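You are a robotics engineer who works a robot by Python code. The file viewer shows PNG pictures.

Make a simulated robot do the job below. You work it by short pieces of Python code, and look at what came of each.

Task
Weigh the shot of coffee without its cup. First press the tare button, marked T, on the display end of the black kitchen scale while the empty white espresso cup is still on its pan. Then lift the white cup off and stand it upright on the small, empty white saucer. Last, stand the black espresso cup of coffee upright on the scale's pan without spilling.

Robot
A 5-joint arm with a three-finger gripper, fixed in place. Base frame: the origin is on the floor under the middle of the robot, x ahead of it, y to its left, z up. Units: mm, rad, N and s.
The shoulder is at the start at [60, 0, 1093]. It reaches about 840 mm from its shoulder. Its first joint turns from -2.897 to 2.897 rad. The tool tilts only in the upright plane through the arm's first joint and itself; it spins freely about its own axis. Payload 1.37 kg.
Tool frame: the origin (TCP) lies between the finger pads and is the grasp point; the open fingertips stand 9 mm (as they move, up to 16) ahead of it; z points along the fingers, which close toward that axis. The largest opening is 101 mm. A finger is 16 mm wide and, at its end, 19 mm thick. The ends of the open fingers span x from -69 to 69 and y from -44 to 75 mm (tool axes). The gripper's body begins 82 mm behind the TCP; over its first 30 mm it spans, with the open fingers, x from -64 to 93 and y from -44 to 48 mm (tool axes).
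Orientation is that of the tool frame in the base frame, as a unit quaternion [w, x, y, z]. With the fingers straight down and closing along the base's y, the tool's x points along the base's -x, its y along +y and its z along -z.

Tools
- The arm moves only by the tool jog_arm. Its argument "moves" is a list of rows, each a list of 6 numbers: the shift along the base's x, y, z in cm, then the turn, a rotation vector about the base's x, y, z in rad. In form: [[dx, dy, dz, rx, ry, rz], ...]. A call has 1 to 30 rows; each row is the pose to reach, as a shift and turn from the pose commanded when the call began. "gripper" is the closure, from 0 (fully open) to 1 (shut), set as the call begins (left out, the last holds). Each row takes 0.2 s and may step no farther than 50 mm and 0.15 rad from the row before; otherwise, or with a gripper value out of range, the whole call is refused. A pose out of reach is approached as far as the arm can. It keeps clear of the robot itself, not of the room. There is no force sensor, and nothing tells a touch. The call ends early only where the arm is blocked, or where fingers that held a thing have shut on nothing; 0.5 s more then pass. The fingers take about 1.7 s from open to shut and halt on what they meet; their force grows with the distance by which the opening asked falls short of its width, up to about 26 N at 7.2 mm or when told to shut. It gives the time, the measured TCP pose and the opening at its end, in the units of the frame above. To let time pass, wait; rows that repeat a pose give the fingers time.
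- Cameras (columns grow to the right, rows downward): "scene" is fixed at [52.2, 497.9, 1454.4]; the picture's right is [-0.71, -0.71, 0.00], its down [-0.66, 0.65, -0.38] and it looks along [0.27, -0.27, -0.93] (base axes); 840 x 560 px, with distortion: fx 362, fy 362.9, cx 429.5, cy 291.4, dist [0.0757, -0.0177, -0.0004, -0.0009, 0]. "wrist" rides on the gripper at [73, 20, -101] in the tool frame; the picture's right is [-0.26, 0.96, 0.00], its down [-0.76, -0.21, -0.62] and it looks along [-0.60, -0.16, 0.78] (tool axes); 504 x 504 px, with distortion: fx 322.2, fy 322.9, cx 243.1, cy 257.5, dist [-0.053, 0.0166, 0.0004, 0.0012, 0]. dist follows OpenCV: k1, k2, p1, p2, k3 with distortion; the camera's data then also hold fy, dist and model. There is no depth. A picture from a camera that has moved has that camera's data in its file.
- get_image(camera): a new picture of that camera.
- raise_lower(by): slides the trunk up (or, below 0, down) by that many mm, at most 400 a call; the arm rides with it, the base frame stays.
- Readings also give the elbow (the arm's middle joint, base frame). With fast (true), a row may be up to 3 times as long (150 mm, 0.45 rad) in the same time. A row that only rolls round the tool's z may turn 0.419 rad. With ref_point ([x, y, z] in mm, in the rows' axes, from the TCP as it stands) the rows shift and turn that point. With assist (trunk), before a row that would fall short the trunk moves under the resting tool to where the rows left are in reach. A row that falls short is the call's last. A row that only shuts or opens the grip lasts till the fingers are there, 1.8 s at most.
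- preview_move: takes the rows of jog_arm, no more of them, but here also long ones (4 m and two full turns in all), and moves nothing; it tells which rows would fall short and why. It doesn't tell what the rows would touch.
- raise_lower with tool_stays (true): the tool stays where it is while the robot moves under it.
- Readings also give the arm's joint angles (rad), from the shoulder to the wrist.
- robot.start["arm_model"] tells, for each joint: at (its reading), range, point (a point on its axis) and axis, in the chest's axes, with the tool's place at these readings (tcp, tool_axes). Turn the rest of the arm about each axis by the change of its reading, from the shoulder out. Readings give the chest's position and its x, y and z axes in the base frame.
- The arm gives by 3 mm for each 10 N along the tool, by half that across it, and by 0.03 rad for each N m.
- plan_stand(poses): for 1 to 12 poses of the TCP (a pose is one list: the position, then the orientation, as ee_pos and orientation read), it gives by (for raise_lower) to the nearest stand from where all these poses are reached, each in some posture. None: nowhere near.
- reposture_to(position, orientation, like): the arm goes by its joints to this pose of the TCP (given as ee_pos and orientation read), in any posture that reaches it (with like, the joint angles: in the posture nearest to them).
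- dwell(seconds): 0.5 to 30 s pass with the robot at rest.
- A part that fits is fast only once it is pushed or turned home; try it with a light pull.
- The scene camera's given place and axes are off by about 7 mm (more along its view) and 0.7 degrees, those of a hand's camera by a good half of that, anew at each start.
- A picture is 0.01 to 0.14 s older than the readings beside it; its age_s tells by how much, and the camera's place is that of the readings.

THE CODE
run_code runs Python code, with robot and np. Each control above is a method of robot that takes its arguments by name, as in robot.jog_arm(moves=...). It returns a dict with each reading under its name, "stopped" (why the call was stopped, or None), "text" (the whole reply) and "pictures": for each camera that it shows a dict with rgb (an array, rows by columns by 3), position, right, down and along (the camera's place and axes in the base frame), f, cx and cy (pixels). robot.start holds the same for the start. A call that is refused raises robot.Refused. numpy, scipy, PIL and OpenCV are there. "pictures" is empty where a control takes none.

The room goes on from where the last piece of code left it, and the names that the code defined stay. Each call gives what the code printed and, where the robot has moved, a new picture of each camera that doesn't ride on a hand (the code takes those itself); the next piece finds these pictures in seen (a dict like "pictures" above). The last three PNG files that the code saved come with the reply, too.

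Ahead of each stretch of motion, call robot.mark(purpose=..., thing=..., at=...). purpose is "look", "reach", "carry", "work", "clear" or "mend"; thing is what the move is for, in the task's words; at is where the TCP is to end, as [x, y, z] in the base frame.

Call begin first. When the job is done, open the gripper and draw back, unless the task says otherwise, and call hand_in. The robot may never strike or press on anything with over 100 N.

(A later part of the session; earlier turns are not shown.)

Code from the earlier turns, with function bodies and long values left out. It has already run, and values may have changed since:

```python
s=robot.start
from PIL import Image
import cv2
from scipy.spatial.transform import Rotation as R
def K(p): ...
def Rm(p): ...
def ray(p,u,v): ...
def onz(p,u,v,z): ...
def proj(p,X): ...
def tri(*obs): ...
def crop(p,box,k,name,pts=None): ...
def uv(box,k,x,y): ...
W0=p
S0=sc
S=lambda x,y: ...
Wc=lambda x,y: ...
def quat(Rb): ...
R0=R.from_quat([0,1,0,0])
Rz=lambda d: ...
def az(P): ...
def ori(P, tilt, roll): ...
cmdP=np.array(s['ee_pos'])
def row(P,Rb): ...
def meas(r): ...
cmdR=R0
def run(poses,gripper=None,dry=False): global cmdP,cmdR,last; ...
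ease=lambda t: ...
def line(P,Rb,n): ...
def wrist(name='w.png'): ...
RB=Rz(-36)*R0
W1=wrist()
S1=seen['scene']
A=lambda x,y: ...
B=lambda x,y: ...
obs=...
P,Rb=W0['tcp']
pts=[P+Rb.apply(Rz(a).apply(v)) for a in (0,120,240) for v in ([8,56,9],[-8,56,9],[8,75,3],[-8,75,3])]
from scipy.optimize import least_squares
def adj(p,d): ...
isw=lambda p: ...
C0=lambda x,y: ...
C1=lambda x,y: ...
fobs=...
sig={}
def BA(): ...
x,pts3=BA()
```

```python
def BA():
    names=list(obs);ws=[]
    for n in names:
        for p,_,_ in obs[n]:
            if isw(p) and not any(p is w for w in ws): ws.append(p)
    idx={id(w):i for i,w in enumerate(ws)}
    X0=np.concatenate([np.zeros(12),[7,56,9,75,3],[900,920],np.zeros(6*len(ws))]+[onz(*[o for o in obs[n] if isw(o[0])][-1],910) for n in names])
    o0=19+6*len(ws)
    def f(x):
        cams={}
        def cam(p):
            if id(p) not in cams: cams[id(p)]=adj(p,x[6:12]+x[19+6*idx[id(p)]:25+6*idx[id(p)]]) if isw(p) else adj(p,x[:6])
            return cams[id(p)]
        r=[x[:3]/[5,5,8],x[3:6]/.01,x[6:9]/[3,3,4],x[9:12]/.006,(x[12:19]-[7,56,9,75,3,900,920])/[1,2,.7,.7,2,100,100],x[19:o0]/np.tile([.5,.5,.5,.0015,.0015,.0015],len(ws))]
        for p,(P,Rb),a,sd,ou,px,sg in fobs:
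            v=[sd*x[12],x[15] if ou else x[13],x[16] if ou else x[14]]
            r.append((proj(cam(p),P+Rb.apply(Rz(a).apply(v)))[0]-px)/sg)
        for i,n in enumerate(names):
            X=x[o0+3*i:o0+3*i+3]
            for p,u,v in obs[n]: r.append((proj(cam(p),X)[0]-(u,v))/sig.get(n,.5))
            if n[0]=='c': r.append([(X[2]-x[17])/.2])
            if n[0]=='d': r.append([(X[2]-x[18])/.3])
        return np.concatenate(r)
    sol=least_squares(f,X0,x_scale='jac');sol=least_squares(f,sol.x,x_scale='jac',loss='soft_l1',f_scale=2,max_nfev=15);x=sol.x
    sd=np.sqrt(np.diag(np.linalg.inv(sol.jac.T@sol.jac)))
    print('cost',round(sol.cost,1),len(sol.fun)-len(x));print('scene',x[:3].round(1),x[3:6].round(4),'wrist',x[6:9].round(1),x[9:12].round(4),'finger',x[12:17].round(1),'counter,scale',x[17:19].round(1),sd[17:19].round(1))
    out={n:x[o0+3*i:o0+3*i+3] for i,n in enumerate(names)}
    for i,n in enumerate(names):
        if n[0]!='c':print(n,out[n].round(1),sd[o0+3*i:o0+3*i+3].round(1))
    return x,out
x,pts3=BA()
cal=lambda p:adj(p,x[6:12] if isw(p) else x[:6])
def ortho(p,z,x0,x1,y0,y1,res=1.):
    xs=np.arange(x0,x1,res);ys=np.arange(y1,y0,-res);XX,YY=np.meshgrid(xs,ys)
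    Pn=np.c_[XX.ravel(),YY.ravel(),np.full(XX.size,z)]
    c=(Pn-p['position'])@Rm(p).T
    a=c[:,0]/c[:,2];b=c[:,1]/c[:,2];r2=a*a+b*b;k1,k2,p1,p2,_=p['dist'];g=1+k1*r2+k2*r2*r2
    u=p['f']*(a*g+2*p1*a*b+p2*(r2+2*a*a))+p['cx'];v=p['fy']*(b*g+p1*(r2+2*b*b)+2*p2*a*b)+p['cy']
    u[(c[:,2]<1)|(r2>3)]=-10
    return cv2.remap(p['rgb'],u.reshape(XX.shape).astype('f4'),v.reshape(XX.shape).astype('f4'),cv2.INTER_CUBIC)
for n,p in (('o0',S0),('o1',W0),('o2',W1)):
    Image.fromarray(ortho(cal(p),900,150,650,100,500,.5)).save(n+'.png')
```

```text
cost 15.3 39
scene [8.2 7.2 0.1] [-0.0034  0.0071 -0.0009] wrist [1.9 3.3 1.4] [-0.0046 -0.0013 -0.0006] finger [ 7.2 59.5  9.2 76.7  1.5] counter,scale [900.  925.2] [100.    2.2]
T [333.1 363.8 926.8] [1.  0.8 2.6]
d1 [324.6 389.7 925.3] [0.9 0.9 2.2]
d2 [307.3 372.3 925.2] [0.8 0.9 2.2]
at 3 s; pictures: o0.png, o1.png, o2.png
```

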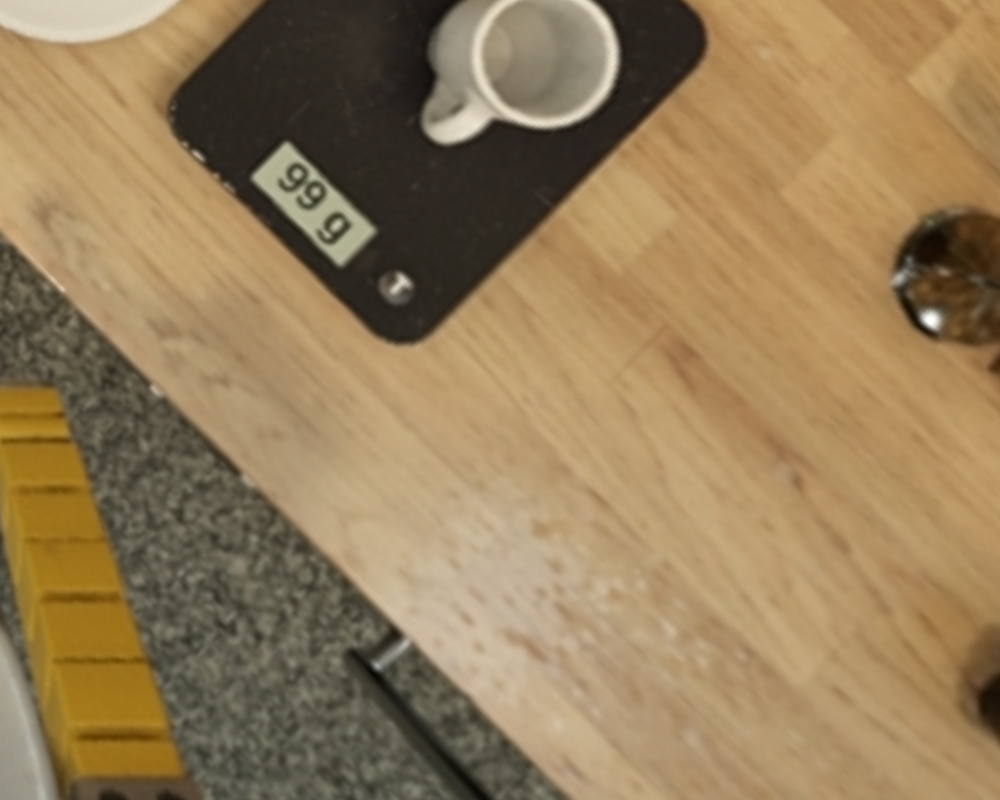

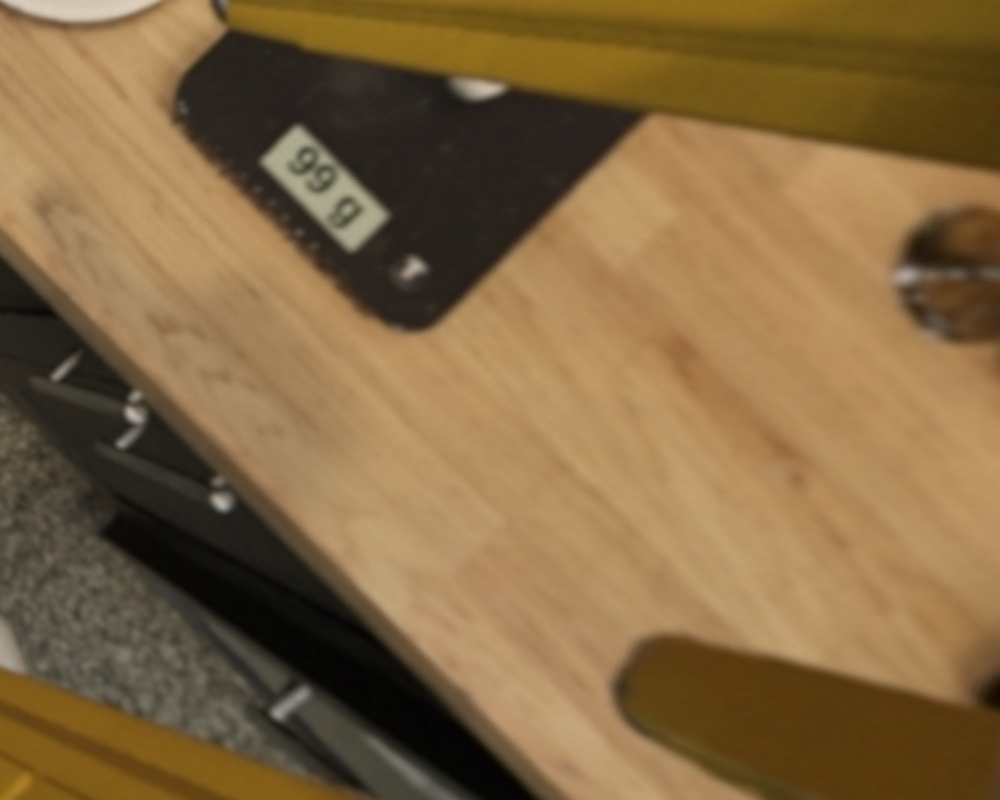

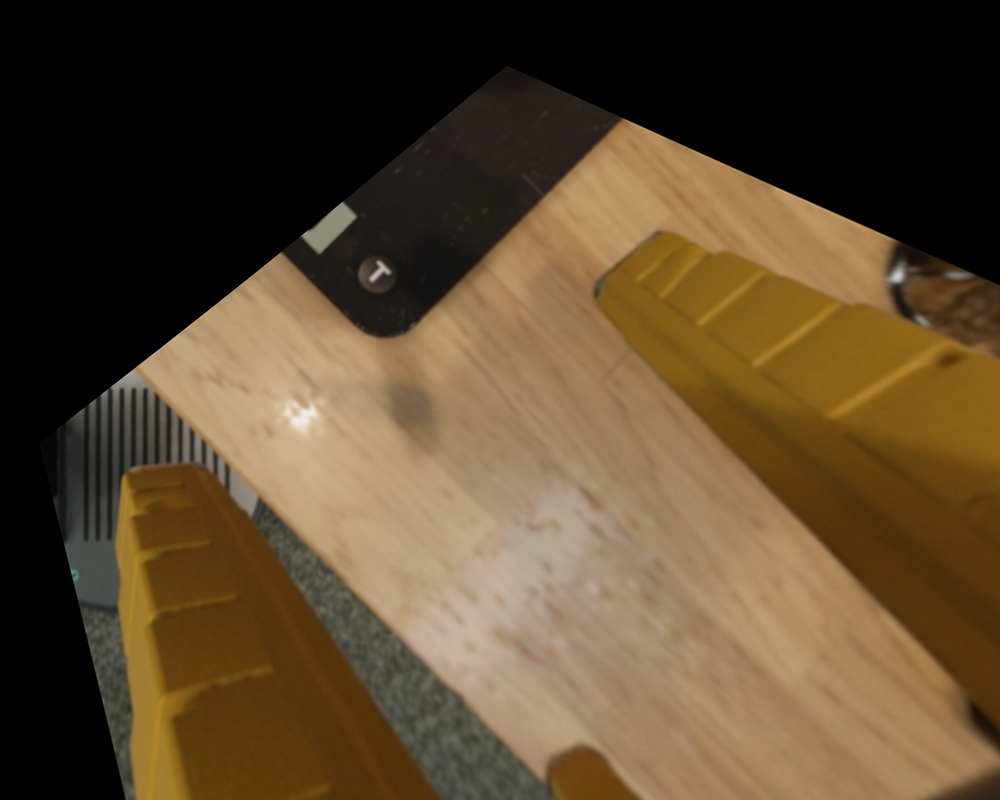

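```python
cmdP=cmdP+np.array([1.7,-2.4,-0.8])
robot.mark(purpose='reach',thing='tare button',at=[298,315,955])
run(line([297.7,315.3,955],RB,6))
W2=wrist()
S2=robot.get_image(camera='scene')['pictures']['scene']
crop(S2,(300,170,450,310),7,'s0.png')
print(W2['tcp'][1].inv().apply(W2['position']-W2['tcp'][0]))
```

```text
rows 6 max step 22.6 0.0
clock: 4.8
ee_pos: [296.3, 316.7, 955.1]
orientation: [0.0, 0.307, 0.952, -0.002]
opening: 98.6
joint angles: [-0.925, 0.52, 0.0, 1.922, 0.0, 0.702, 1.548]
elbow: [177.3, 157.9, 1370.3]
joints allow a turn about the tool's z of: [1.396, -4.538]
trunk travel left (down, up): [-492.0, 98.0]
chest position: [-2.2, 1.6, 1094.3]
chest axes: [[1.0, 0.0, 0.0005], [0.0, 1.0, -0.0016], [-0.0005, 0.0016, 1.0]]
err [-1.4  1.4  0.1] [-0.0038  0.0012  0.0044]
[ 71.60297714  18.4730757  -98.95897705]
at 5 s; pictures: scene, w.png, s0.png
```

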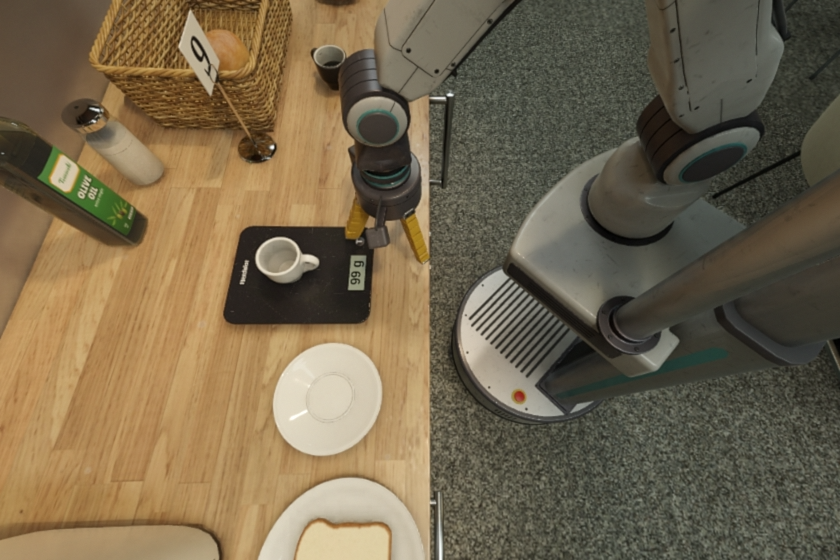

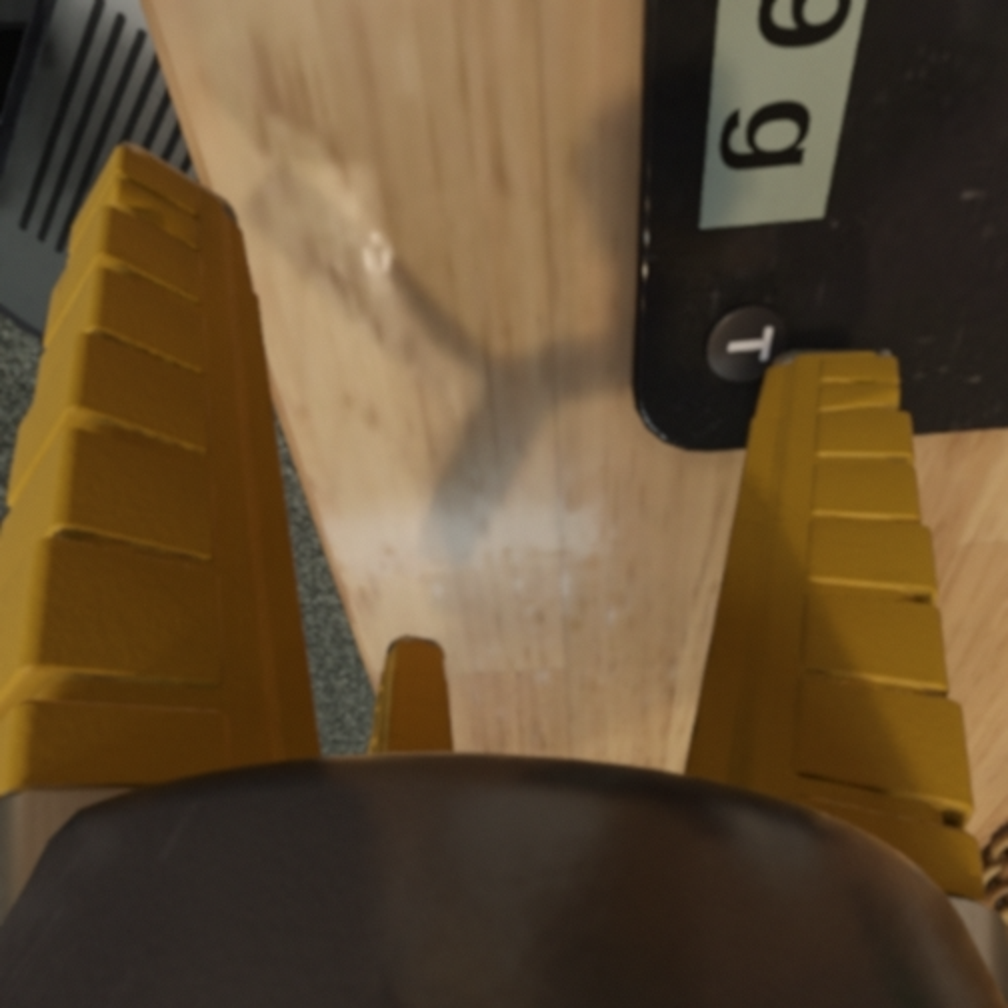

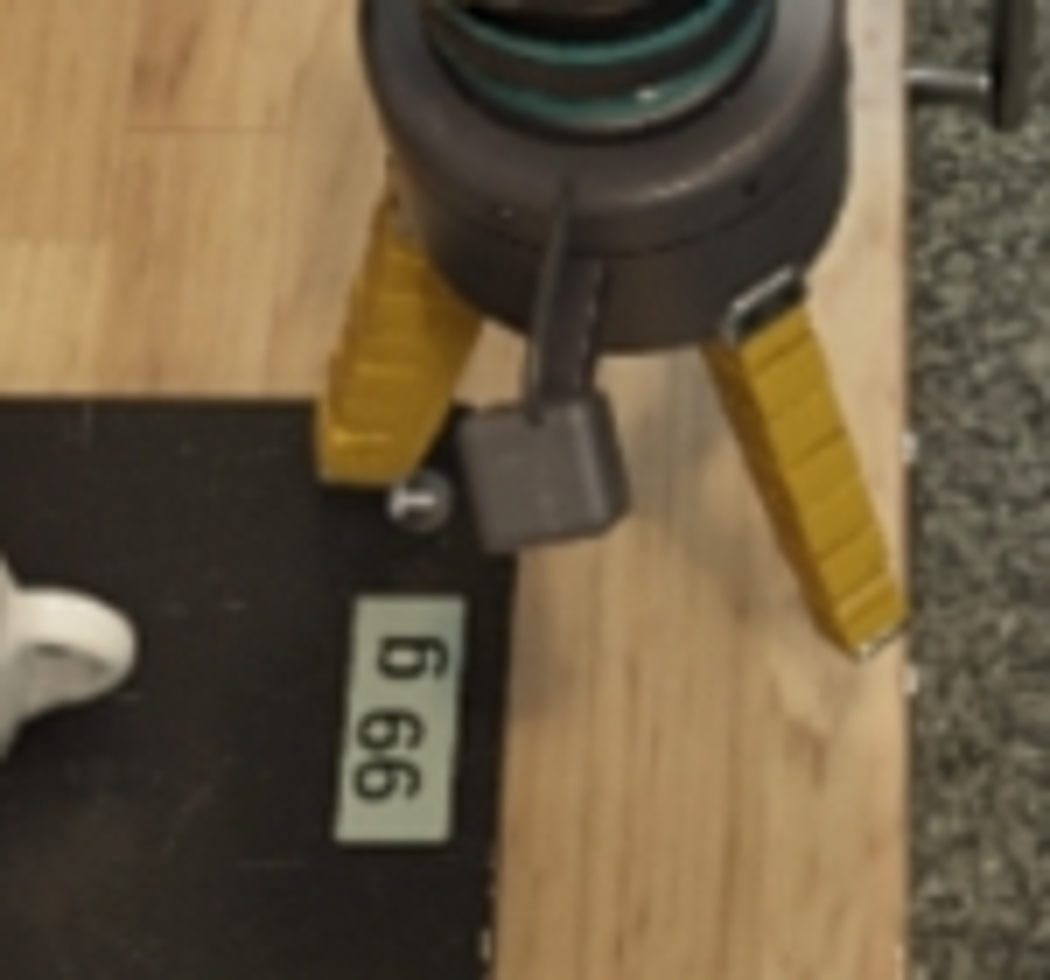

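```python
obs['T'].append((W2,*Wc(750,344)));obs['d1'].append((W2,*Wc(825,219)));obs['d2'].append((W2,*Wc(699,229)))
obs['d3']=[(W0,*A(461,316)),(S0,*B(411,905))];obs['d4']=[(W0,*A(561,372)),(S0,*B(214,905))]
C2=lambda x,y:uv((300,170),7,x,y)
fobs+=[(S2,W2['tcp'],0,1,1,C2(319,481),.8),(S2,W2['tcp'],0,1,0,C2(405,488),1.),(S2,W2['tcp'],240,-1,1,C2(860,662),.8),(S2,W2['tcp'],240,1,1,C2(911,628),.8)]
# wood-grain matches on the counter
def hp(im):
    g=cv2.cvtColor(im,cv2.COLOR_RGB2GRAY).astype('f4');return cv2.GaussianBlur(g,(0,0),1.2)-cv2.GaussianBlur(g,(0,0),7)
def match(name,X,Y,ref,others,z=900,h=22,m=7,th=.6):
    a=hp(ortho(cal(ref),z,X-h-m,X+h+m+1,Y-h-m-1,Y+h+m))[m:-m,m:-m];o=[(ref,*proj(cal(ref),[X,Y,z])[0])]
    for p in others:
        b=hp(ortho(cal(p),z,X-h-m,X+h+m+1,Y-h-m-1,Y+h+m));c=cv2.matchTemplate(b,a,cv2.TM_CCOEFF_NORMED)
        cu=cv2.resize(c,None,fx=9,fy=9,interpolation=cv2.INTER_CUBIC);j,i=np.unravel_index(cu.argmax(),cu.shape);dx=(i-4)/9-m;dy=-((j-4)/9-m)
        print(name,round(float(c.max()),2),round(dx,1),round(dy,1))
        if c.max()>th and max(abs(dx),abs(dy))<m-1:o.append((p,*proj(cal(p),[X+dx,Y+dy,z])[0]))
    if len(o)>1:obs[name]=o;sig[name]=.8
match('c1',190,395,S0,[W0],h=14);match('c2',255,318,S0,[W0]);match('c3',470,385,S0,[W0]);match('c4',490,325,S0,[W0]);match('c5',545,265,S0,[W0]);match('c6',560,410,S0,[W0],h=16);match('c7',550,170,S0,[W0,W1]);match('c8',445,305,S0,[W0,W1],h=14)
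x,pts3=BA()
for W in (W2,):
    P,Rb=W['tcp'];print('button in tool',Rb.inv().apply(pts3['T']-P))
```

```text
c1 0.91 0.6 2.8
c2 0.94 -0.3 2.3
c3 0.93 0.7 1.6
c4 0.93 0.2 1.4
c5 0.95 -0.4 1.4
c6 0.37 0.6 -0.1
c7 0.41 -3.6 6.1
c7 0.98 -4.4 -0.2
c8 0.95 -0.3 2.4
c8 0.97 -3.8 1.3
cost 23.3 73
scene [ 6.3  5.4 -3.7] [-0.0109  0.0099  0.0032] wrist [ 2.7  3.7 -0.9] [-0.0025 -0.0017 -0.0019] finger [ 7.3 60.4  9.3 77.8  1.5] counter,scale [904.2 923.1] [3.1 1.8]
T [333.1 365.  925.4] [0.8 0.7 1.9]
d1 [324.5 390.9 923.1] [0.8 0.7 1.8]
d2 [306.9 373.5 923. ] [0.7 0.7 1.8]
d3 [263.3 417.2 923.1] [1.  0.9 1.9]
d4 [281.1 435.1 923.1] [1.  0.9 1.9]
button in tool [-1.59509922 60.78150479 29.51370986]
at 5 s; pictures: none, as the robot has not moved
```

```python
robot.mark(purpose='work',thing='tare button',at=[298.5,315,932])
run(line([298.7,314.8,932.0],RB,5))
W3=wrist()
S3=robot.get_image(camera='scene')['pictures']['scene']
crop(S3,(300,170,450,310),7,'s0.png')
```

```text
rows 5 max step 7.1 0
clock: 6.0
ee_pos: [297.5, 316.1, 936.5]
orientation: [0.002, 0.306, 0.952, 0.007]
opening: 99.0
joint angles: [-0.922, 0.553, 0.0, 1.953, 0.0, 0.618, 1.545]
elbow: [185.7, 166.5, 1362.0]
joints allow a turn about the tool's z of: [1.396, -4.538]
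trunk travel left (down, up): [-492.0, 98.0]
chest position: [-1.2, -0.0, 1093.5]
chest axes: [[1.0, 0.0, 0.001], [0.0, 1.0, -0.0008], [-0.001, 0.0008, 1.0]]
err [-1.2  1.3  4.5] [ 0.0121 -0.0081  0.0063]
at 6 s; pictures: scene, w.png, s0.png
```

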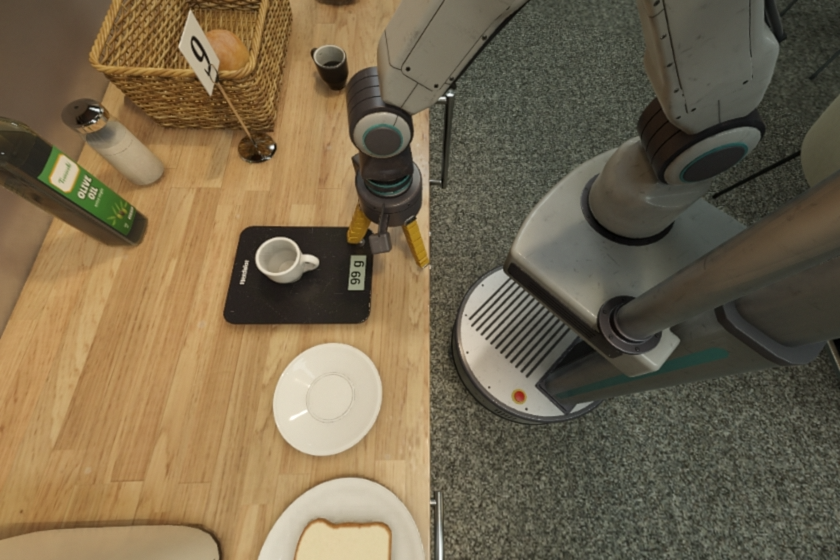

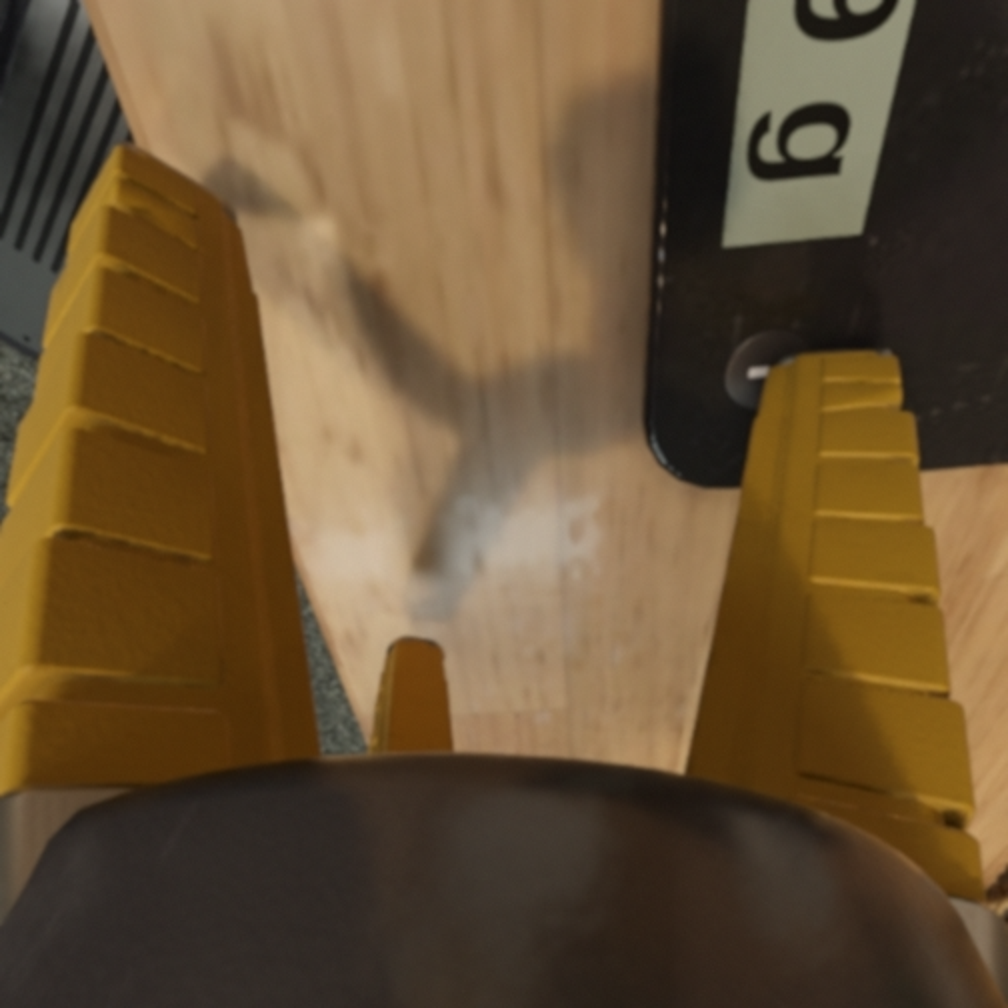

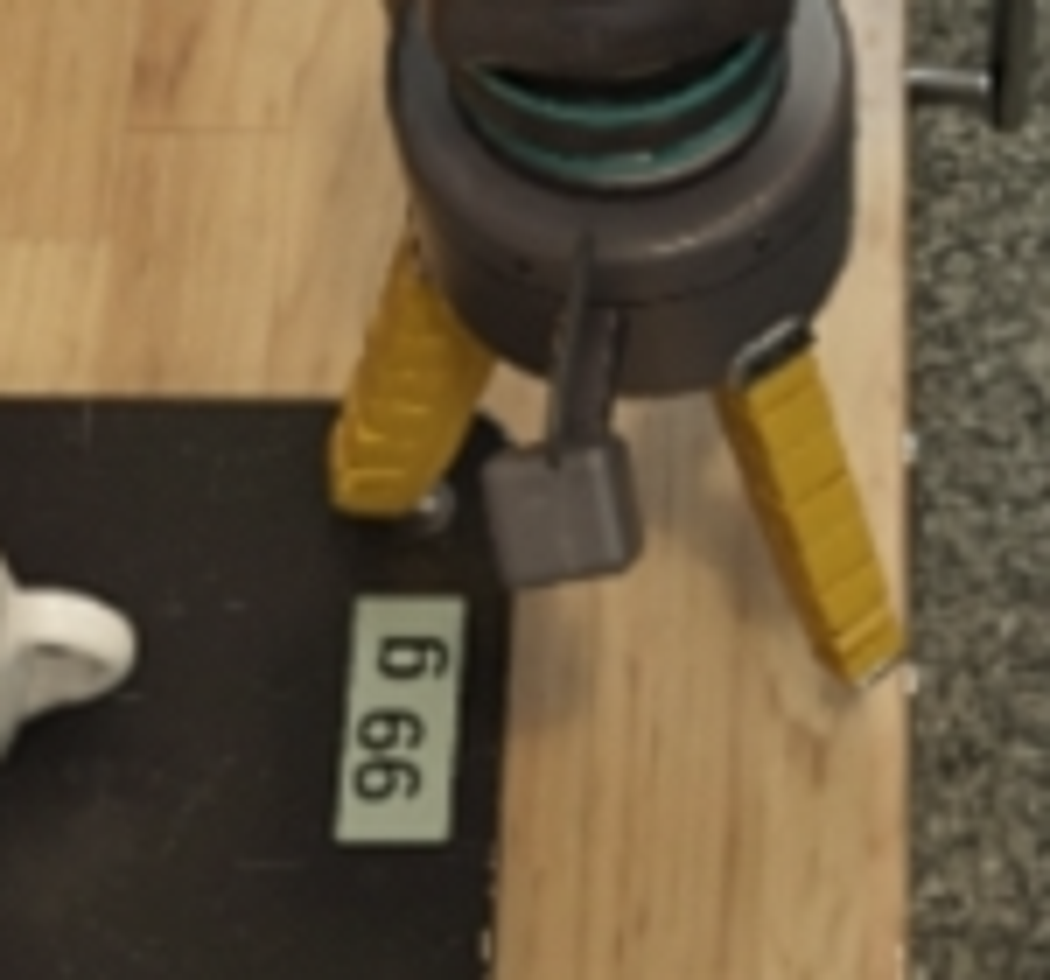

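```python
robot.mark(purpose='clear',thing='tare button',at=[299,316,985])
run(line([299,316,985],RB,5))
W4=wrist()
S4=robot.get_image(camera='scene')['pictures']['scene']
crop(S4,(240,190,390,330),7,'s0.png')
```

```text
rows 5 max step 16.4 0
clock: 7.4
ee_pos: [298.4, 316.6, 984.7]
orientation: [0.001, 0.306, 0.952, -0.001]
opening: 98.4
joint angles: [-0.922, 0.469, 0.0, 1.876, 0.0, 0.798, 1.545]
elbow: [172.4, 144.5, 1379.4]
joints allow a turn about the tool's z of: [1.396, -4.538]
trunk travel left (down, up): [-492.0, 98.0]
chest position: [-0.6, 1.8, 1094.2]
chest axes: [[1.0, 0.0, 0.0004], [0.0, 1.0, -0.0016], [-0.0004, 0.0016, 1.0]]
err [-0.6  0.6 -0.3] [-0.0025 -0.0013  0.0063]
at 7 s; pictures: scene, w.png, s0.png
```

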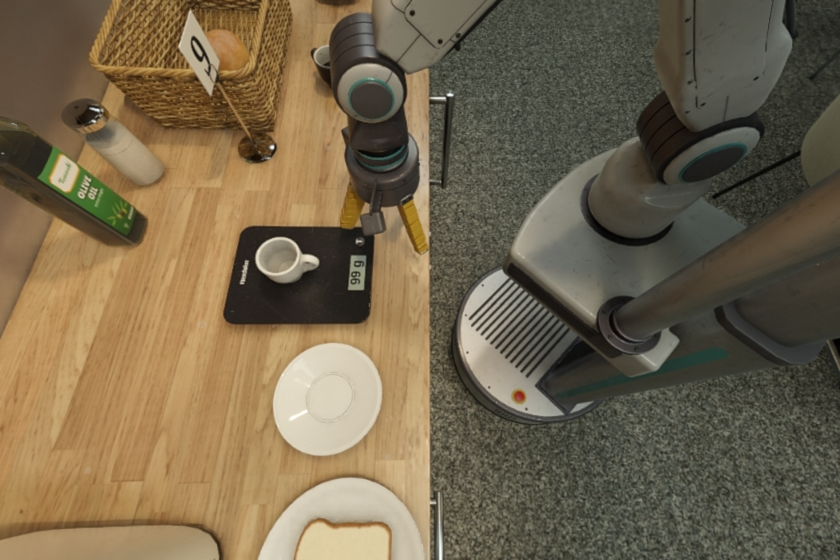

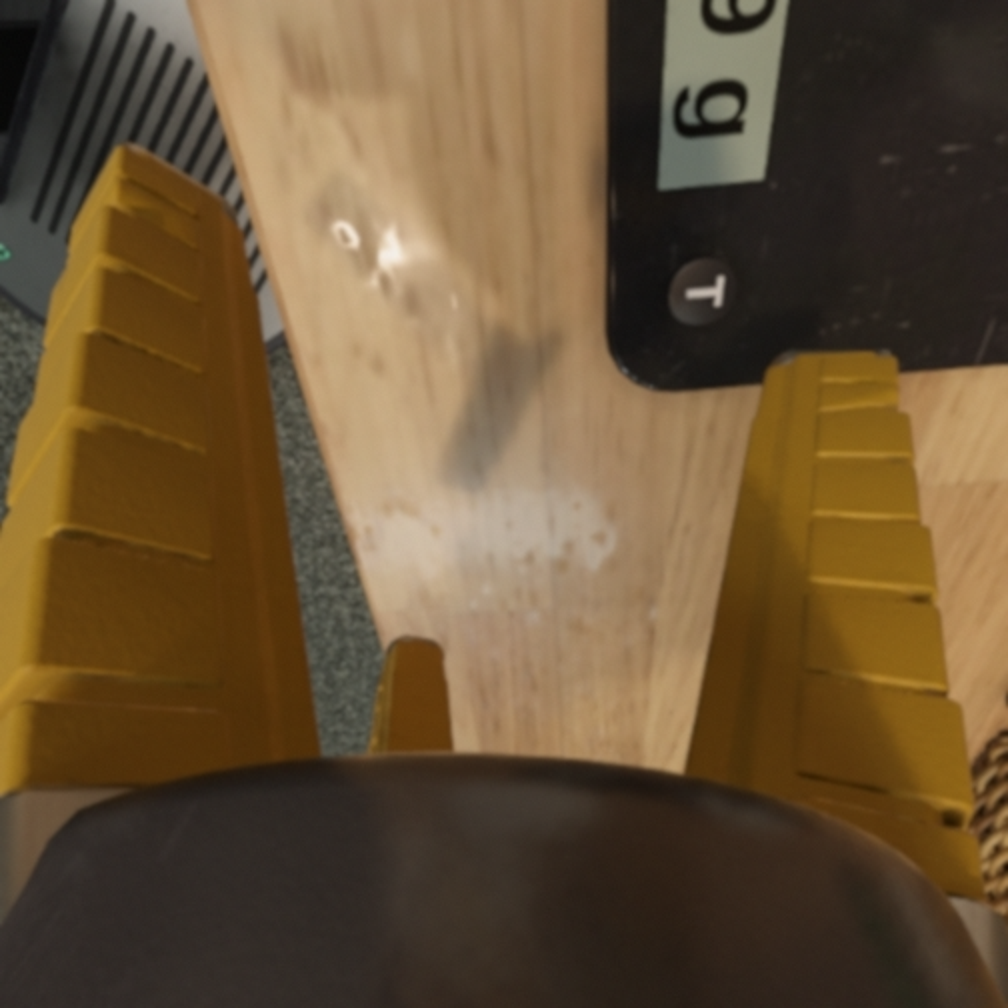

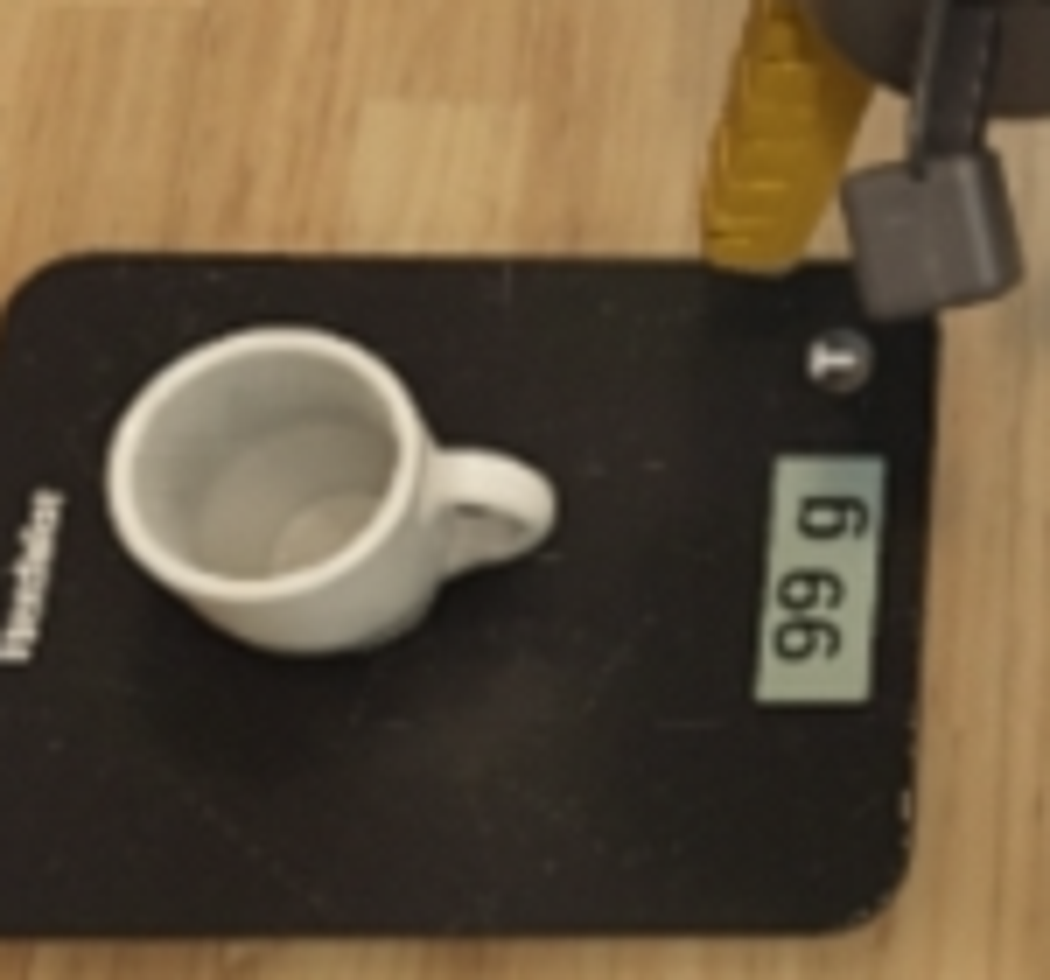

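```python
r=robot.dwell(seconds=1.5)
W5=robot.get_image(camera='wrist')['pictures']['wrist']
obs['T'].append((W4,*Wc(704,291)));obs['d1'].append((W4,*Wc(765,180)));obs['d2'].append((W4,*Wc(658,190)))
obs['d1'].append((W3,*Wc(863,234)));obs['d2'].append((W3,*Wc(722,247)))
x,pts3=BA()
ims=[]
for W in (W1,W2,W3,W5):
    im=ortho(cal(W),x[18],300,355,345,400,.11).astype(float)
    ims.append((255*(im/255)**.55).astype('u1'))
Image.fromarray(np.vstack([np.hstack(ims[:2]),np.hstack(ims[2:])])).save('o0.png')
ims=[(255*(np.array(Image.fromarray(W['rgb']).crop((330,130,460,230)).resize((1040,800),Image.BICUBIC))/255)**.55).astype('u1') for W in (W2,W3)]
Image.fromarray(np.vstack(ims)).save('o1.png')
Image.fromarray(W5['rgb']).save('o2.png')
```

```text
cost 28.7 83
scene [ 6.7  5.1 -3.5] [-0.0112  0.0089  0.0036] wrist [ 1.9  4.1 -0.5] [-0.002   0.0002 -0.0003] finger [ 7.3 60.3  9.3 77.7  1.4] counter,scale [904.6 923.6] [3.1 1.8]
T [333.1 365.2 925.8] [0.8 0.7 1.9]
d1 [324.6 391.1 923.6] [0.7 0.7 1.8]
d2 [307.  373.7 923.5] [0.7 0.7 1.8]
d3 [263.3 417.3 923.6] [1.  0.9 1.8]
d4 [281.2 435.2 923.6] [1.  0.9 1.8]
at 9 s; pictures: scene, o0.png, o1.png, o2.png
```

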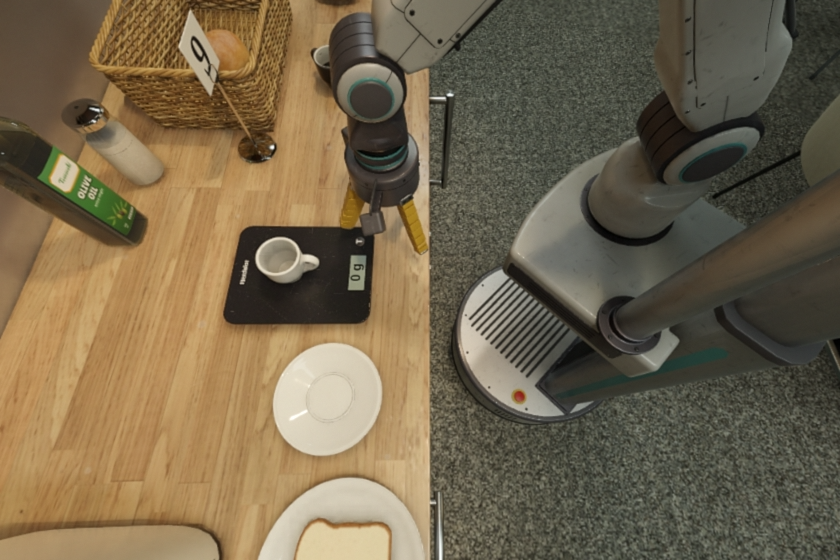

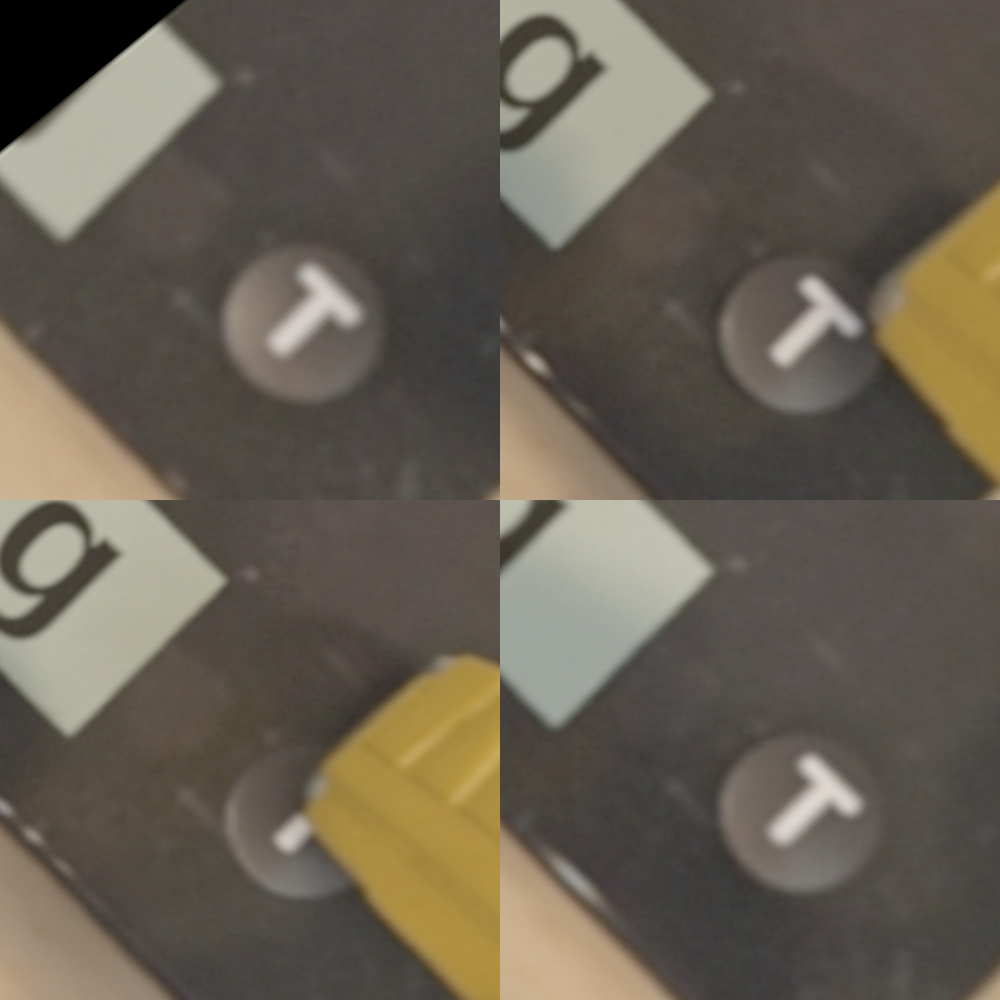

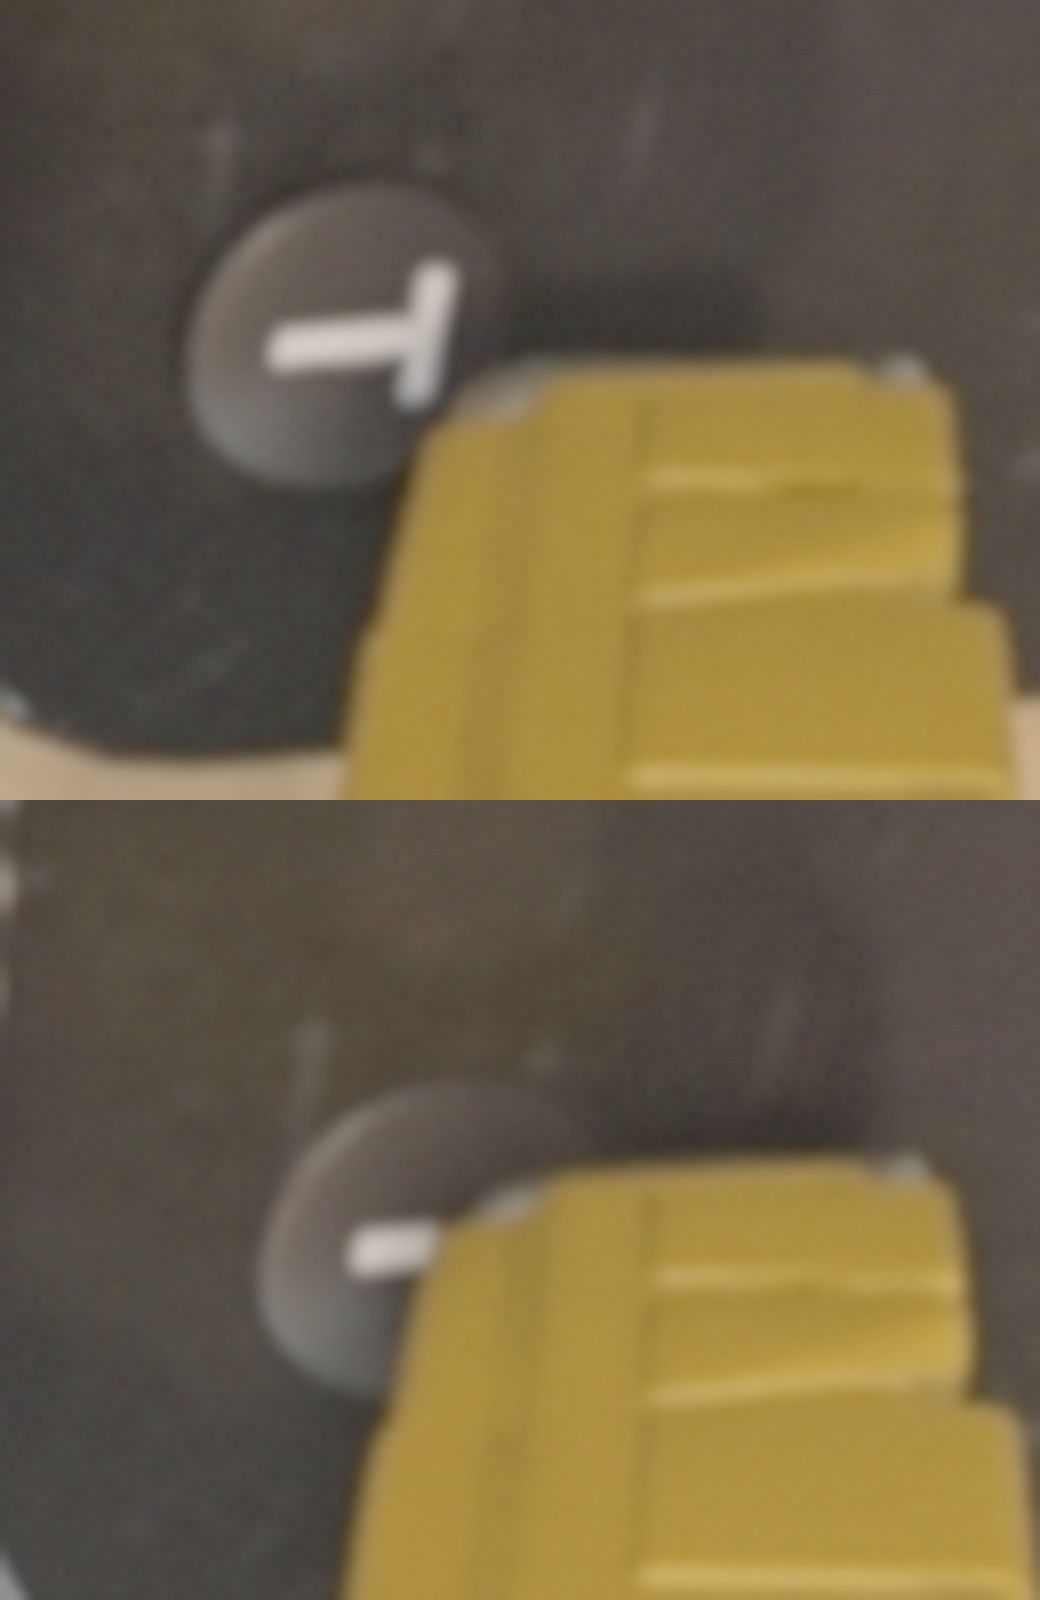

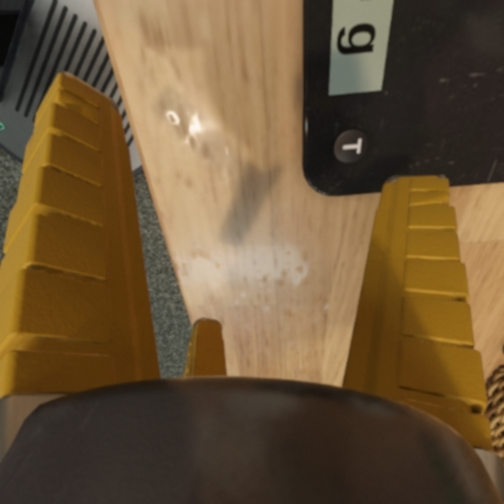

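```python
def circ(p,px,z):
    Pn=np.array([onz(p,u,v,z)[:2] for u,v in px]);a=np.linalg.lstsq(np.c_[2*Pn,np.ones(len(Pn))],(Pn**2).sum(1),rcond=None)[0]
    r=np.sqrt(a[2]+a[0]**2+a[1]**2);return a[:2].round(1),round(float(r),1),round(float(np.std(np.linalg.norm(Pn-a[:2],axis=1))),2)
D=lambda x,y:uv((240,190),7,x,y)
rimS=[D(*a) for a in [(107,480),(140,398),(200,348),(285,326),(370,350),(421,430),(400,515),(330,580),(240,602),(150,570)]]
Sc=cal(S0)
for z in (970,975,980,985,990): print(z,circ(Sc,rimS,z),onz(Sc,*D(545,495),z-15).round(),onz(Sc,*D(440,470),z-7).round())
sauO=[S(*a) for a in [(293,825),(330,700),(420,605),(535,571),(660,620),(728,765),(695,890),(600,985),(485,1023),(360,970)]]
sauI=[S(*a) for a in [(428,797),(455,730),(532,697),(590,722),(612,780),(585,848),(512,882),(450,858)]]
for z in (910,915,920,925): print(z,circ(Sc,sauO,z),circ(Sc,sauI,z))
print('scale corners',[onz(Sc,*S(*a),926).round() for a in [(168,103),(699,110),(680,492),(88,495)]])
E=lambda x,y:uv((220,0),5,x,y)
rimB=[E(*a) for a in [(470,282),(490,243),(550,225),(605,243),(626,280),(605,320),(550,340),(490,320)]]
for z in (955,965,975): print(z,circ(Sc,rimB,z))
print('black foot',onz(Sc,*E(585,420),905),onz(Sc,*E(585,450),905),'stand',onz(Sc,257,148,908),'bottles',onz(Sc,145,168,905),onz(Sc,125,228,905))
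```

```text
970 (array([374.2, 476.7]), 32.0, 0.24) [336. 439. 955.] [352. 452. 963.]
975 (array([370.8, 476.9]), 31.7, 0.24) [333. 440. 960.] [349. 452. 968.]
980 (array([367.4, 477.1]), 31.4, 0.23) [330. 440. 965.] [345. 453. 973.]
985 (array([364. , 477.4]), 31.0, 0.23) [327. 441. 970.] [342. 453. 978.]
990 (array([360.6, 477.6]), 30.7, 0.23) [324. 441. 975.] [339. 454. 983.]
910 (array([182.4, 558.5]), 76.2, 0.67) (array([179.6, 558.1]), 32.1, 0.36)
915 (array([181.2, 558. ]), 75.5, 0.66) (array([178.3, 557.5]), 31.9, 0.36)
920 (array([179.9, 557.4]), 74.8, 0.66) (array([177.1, 557. ]), 31.6, 0.36)
925 (array([178.6, 556.9]), 74.1, 0.65) (array([175.8, 556.4]), 31.3, 0.35)
scale corners [array([489., 482., 926.]), array([335., 330., 926.]), array([216., 447., 926.]), array([370., 600., 926.])]
955 (array([654.2, 147.3]), 29.6, 0.57)
965 (array([642. , 154.3]), 29.0, 0.56)
975 (array([629.8, 161.3]), 28.4, 0.55)
black foot [646.27771109 151.56595563 905.        ] [634.08528027 162.08797477 905.        ] stand [620.85605909 364.53243266 908.        ] bottles [718.71159001 530.88060031 905.        ] [631.75550559 617.74606386 905.        ]
at 9 s; pictures: none, as the robot has not moved
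```

```python
from math import comb
def bez(cp,n,e=ease):
    cp=np.array(cp,float);m=len(cp)-1
    t=np.linspace(0,1,400);Pn=sum(comb(m,k)*((1-t)**(m-k)*t**k)[:,None]*cp[k] for k in range(m+1))
    L=np.r_[0,np.cumsum(np.linalg.norm(np.diff(Pn,axis=0),axis=1))];L/=L[-1]
    return [np.array([np.interp(e(i/n),L,Pn[:,j]) for j in range(3)]) for i in range(1,n+1)]
RW=Rz(-39)*R0
path=bez([cmdP,[303,325,1030],[335,400,1035],[366,476,1022]],8)
poses=[(P,Rz(-36-3*ease((i+1)/8))*R0) for i,P in enumerate(path)]
print(np.round(path))
robot.mark(purpose='reach',thing='white espresso cup',at=[367,477,958])
run(poses)
W6=wrist()
```

```text
[[ 300.  318.  992.]
 [ 305.  330. 1008.]
 [ 316.  355. 1021.]
 [ 330.  388. 1027.]
 [ 344.  422. 1028.]
 [ 355.  450. 1026.]
 [ 363.  469. 1023.]
 [ 366.  476. 1022.]]
rows 8 max step 36.5 0.01
clock: 10.9
ee_pos: [365.8, 476.8, 1021.1]
orientation: [0.001, 0.335, 0.942, -0.002]
opening: 98.4
joint angles: [-0.998, 0.974, 0.0, 0.716, 0.0, 1.454, 1.677]
elbow: [223.9, 251.0, 1253.0]
joints allow a turn about the tool's z of: [1.222, -4.538]
trunk travel left (down, up): [-492.0, 98.0]
chest position: [-0.8, 2.4, 1094.0]
chest axes: [[1.0, 0.0, 0.0002], [0.0, 1.0, -0.0022], [-0.0002, 0.0022, 1.0]]
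err [-0.2  0.8 -0.9] [-0.0044 -0.0006 -0.0027]
at 11 s; pictures: scene, w.png
```

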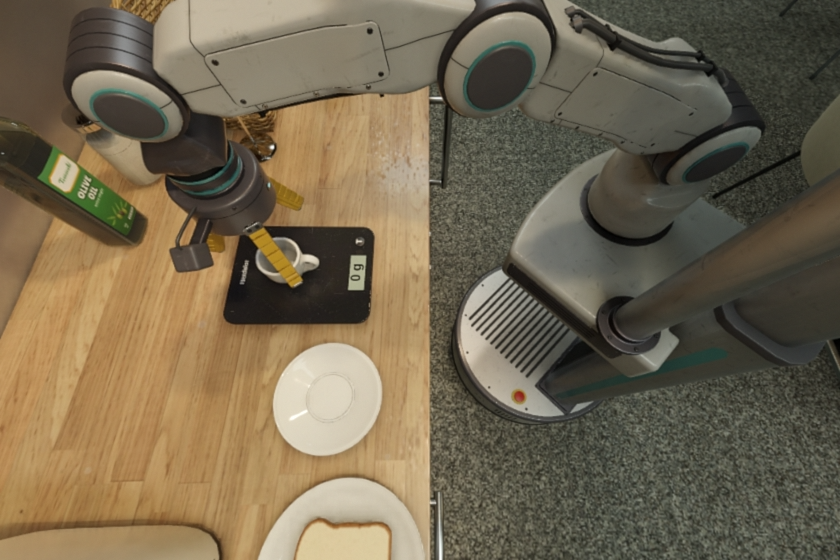

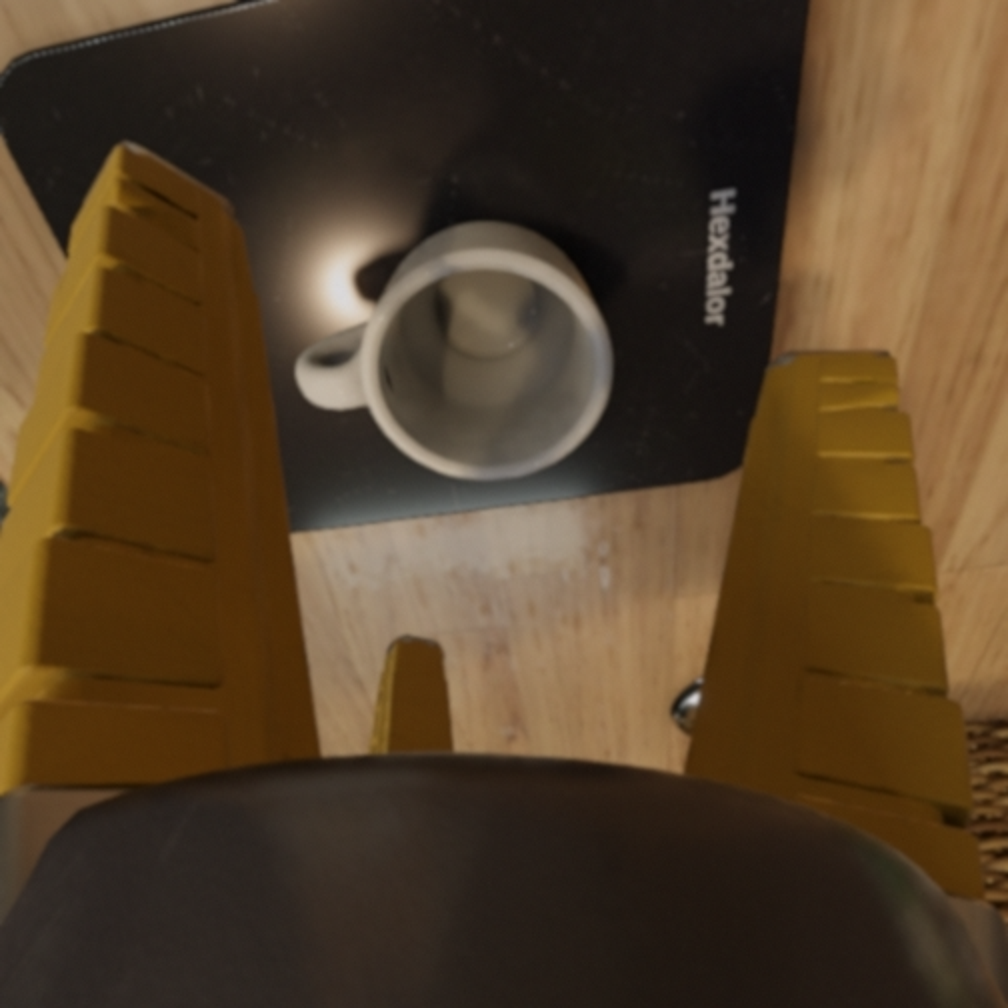

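```python
rimW=[Wc(*a) for a in [(360,365),(378,425),(425,467),(490,480),(555,463),(598,420),(613,365),(590,300),(540,262),(480,249),(420,265),(378,308)]]
match('d5',430,515,S0,[W6],z=925,h=20,th=.4)
match('c9',475,395,S0,[W6],z=904,h=14);match('c10',560,410,S0,[W6],z=904,h=16);match('c11',500,560,S0,[W6],z=904,h=22)
x,pts3=BA();Sc=cal(S0)
for z in (970,975,980,985): print(z,circ(Sc,rimS,z),circ(cal(W6),rimW,z))
```

```text
d5 0.74 -0.7 0.4
c9 0.65 -0.4 -1.2
c10 0.26 0.6 3.7
c11 0.32 -7.3 7.3
cost 28.9 87
scene [ 6.5  5.3 -3.5] [-0.0109  0.0093  0.0032] wrist [ 2.   4.1 -0.6] [-0.0021  0.0004 -0.0005] finger [ 7.3 60.4  9.3 77.8  1.4] counter,scale [905.4 923.8] [2.5 1.7]
T [333.  365.2 926. ] [0.8 0.7 1.8]
d1 [324.5 391.1 923.8] [0.7 0.7 1.7]
d2 [306.9 373.7 923.8] [0.6 0.6 1.7]
d3 [263.2 417.3 923.8] [0.9 0.9 1.7]
d4 [281.  435.2 923.8] [1.  0.9 1.7]
d5 [430.2 515.3 923.8] [1.1 1.  1.7]
970 (array([374.1, 476.7]), 32.0, 0.24) (array([370.5, 473.6]), 33.1, 0.21)
975 (array([370.7, 476.9]), 31.7, 0.24) (array([369. , 475.7]), 32.0, 0.2)
980 (array([367.3, 477.2]), 31.4, 0.24) (array([367.6, 477.8]), 30.9, 0.2)
985 (array([363.8, 477.4]), 31.0, 0.24) (array([366.1, 479.8]), 29.9, 0.19)
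at 11 s; pictures: none, as the robot has not moved
```

```python
robot.mark(purpose='reach',thing='white espresso cup',at=[368,477,964])
run(line([368.5,476.4,964],RW,5))
run([(cmdP,cmdR)],gripper=0.6)
W7=wrist()
```

```text
rows 5 max step 17.9 0
clock: 12.3
ee_pos: [368.6, 477.5, 963.7]
orientation: [0.001, 0.333, 0.943, -0.001]
opening: 98.4
joint angles: [-0.995, 1.014, 0.0, 0.85, 0.0, 1.276, 1.674]
elbow: [226.7, 257.6, 1240.7]
joints allow a turn about the tool's z of: [1.222, -4.538]
trunk travel left (down, up): [-492.0, 98.0]
chest position: [-0.9, 2.4, 1094.0]
chest axes: [[1.0, 0.0, 0.0002], [0.0, 1.0, -0.0021], [-0.0002, 0.0021, 1.0]]
err [ 0.1  1.1 -0.3] [-0.0026 -0.0012  0.0018]
rows 1 max step 0 0
clock: 13.6
ee_pos: [369.5, 477.2, 963.2]
orientation: [0.001, 0.333, 0.943, -0.002]
opening: 55.5
joint angles: [-0.993, 1.018, 0.0, 0.841, 0.0, 1.285, 1.674]
elbow: [227.7, 257.9, 1239.9]
joints allow a turn about the tool's z of: [1.222, -4.538]
trunk travel left (down, up): [-492.0, 98.0]
chest position: [-0.8, 2.4, 1093.9]
chest axes: [[1.0, 0.0, 0.0002], [0.0, 1.0, -0.0021], [-0.0002, 0.0021, 1.0]]
err [ 1.   0.8 -0.8] [-0.0044 -0.0006  0.0018]
at 14 s; pictures: scene, w.png
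```

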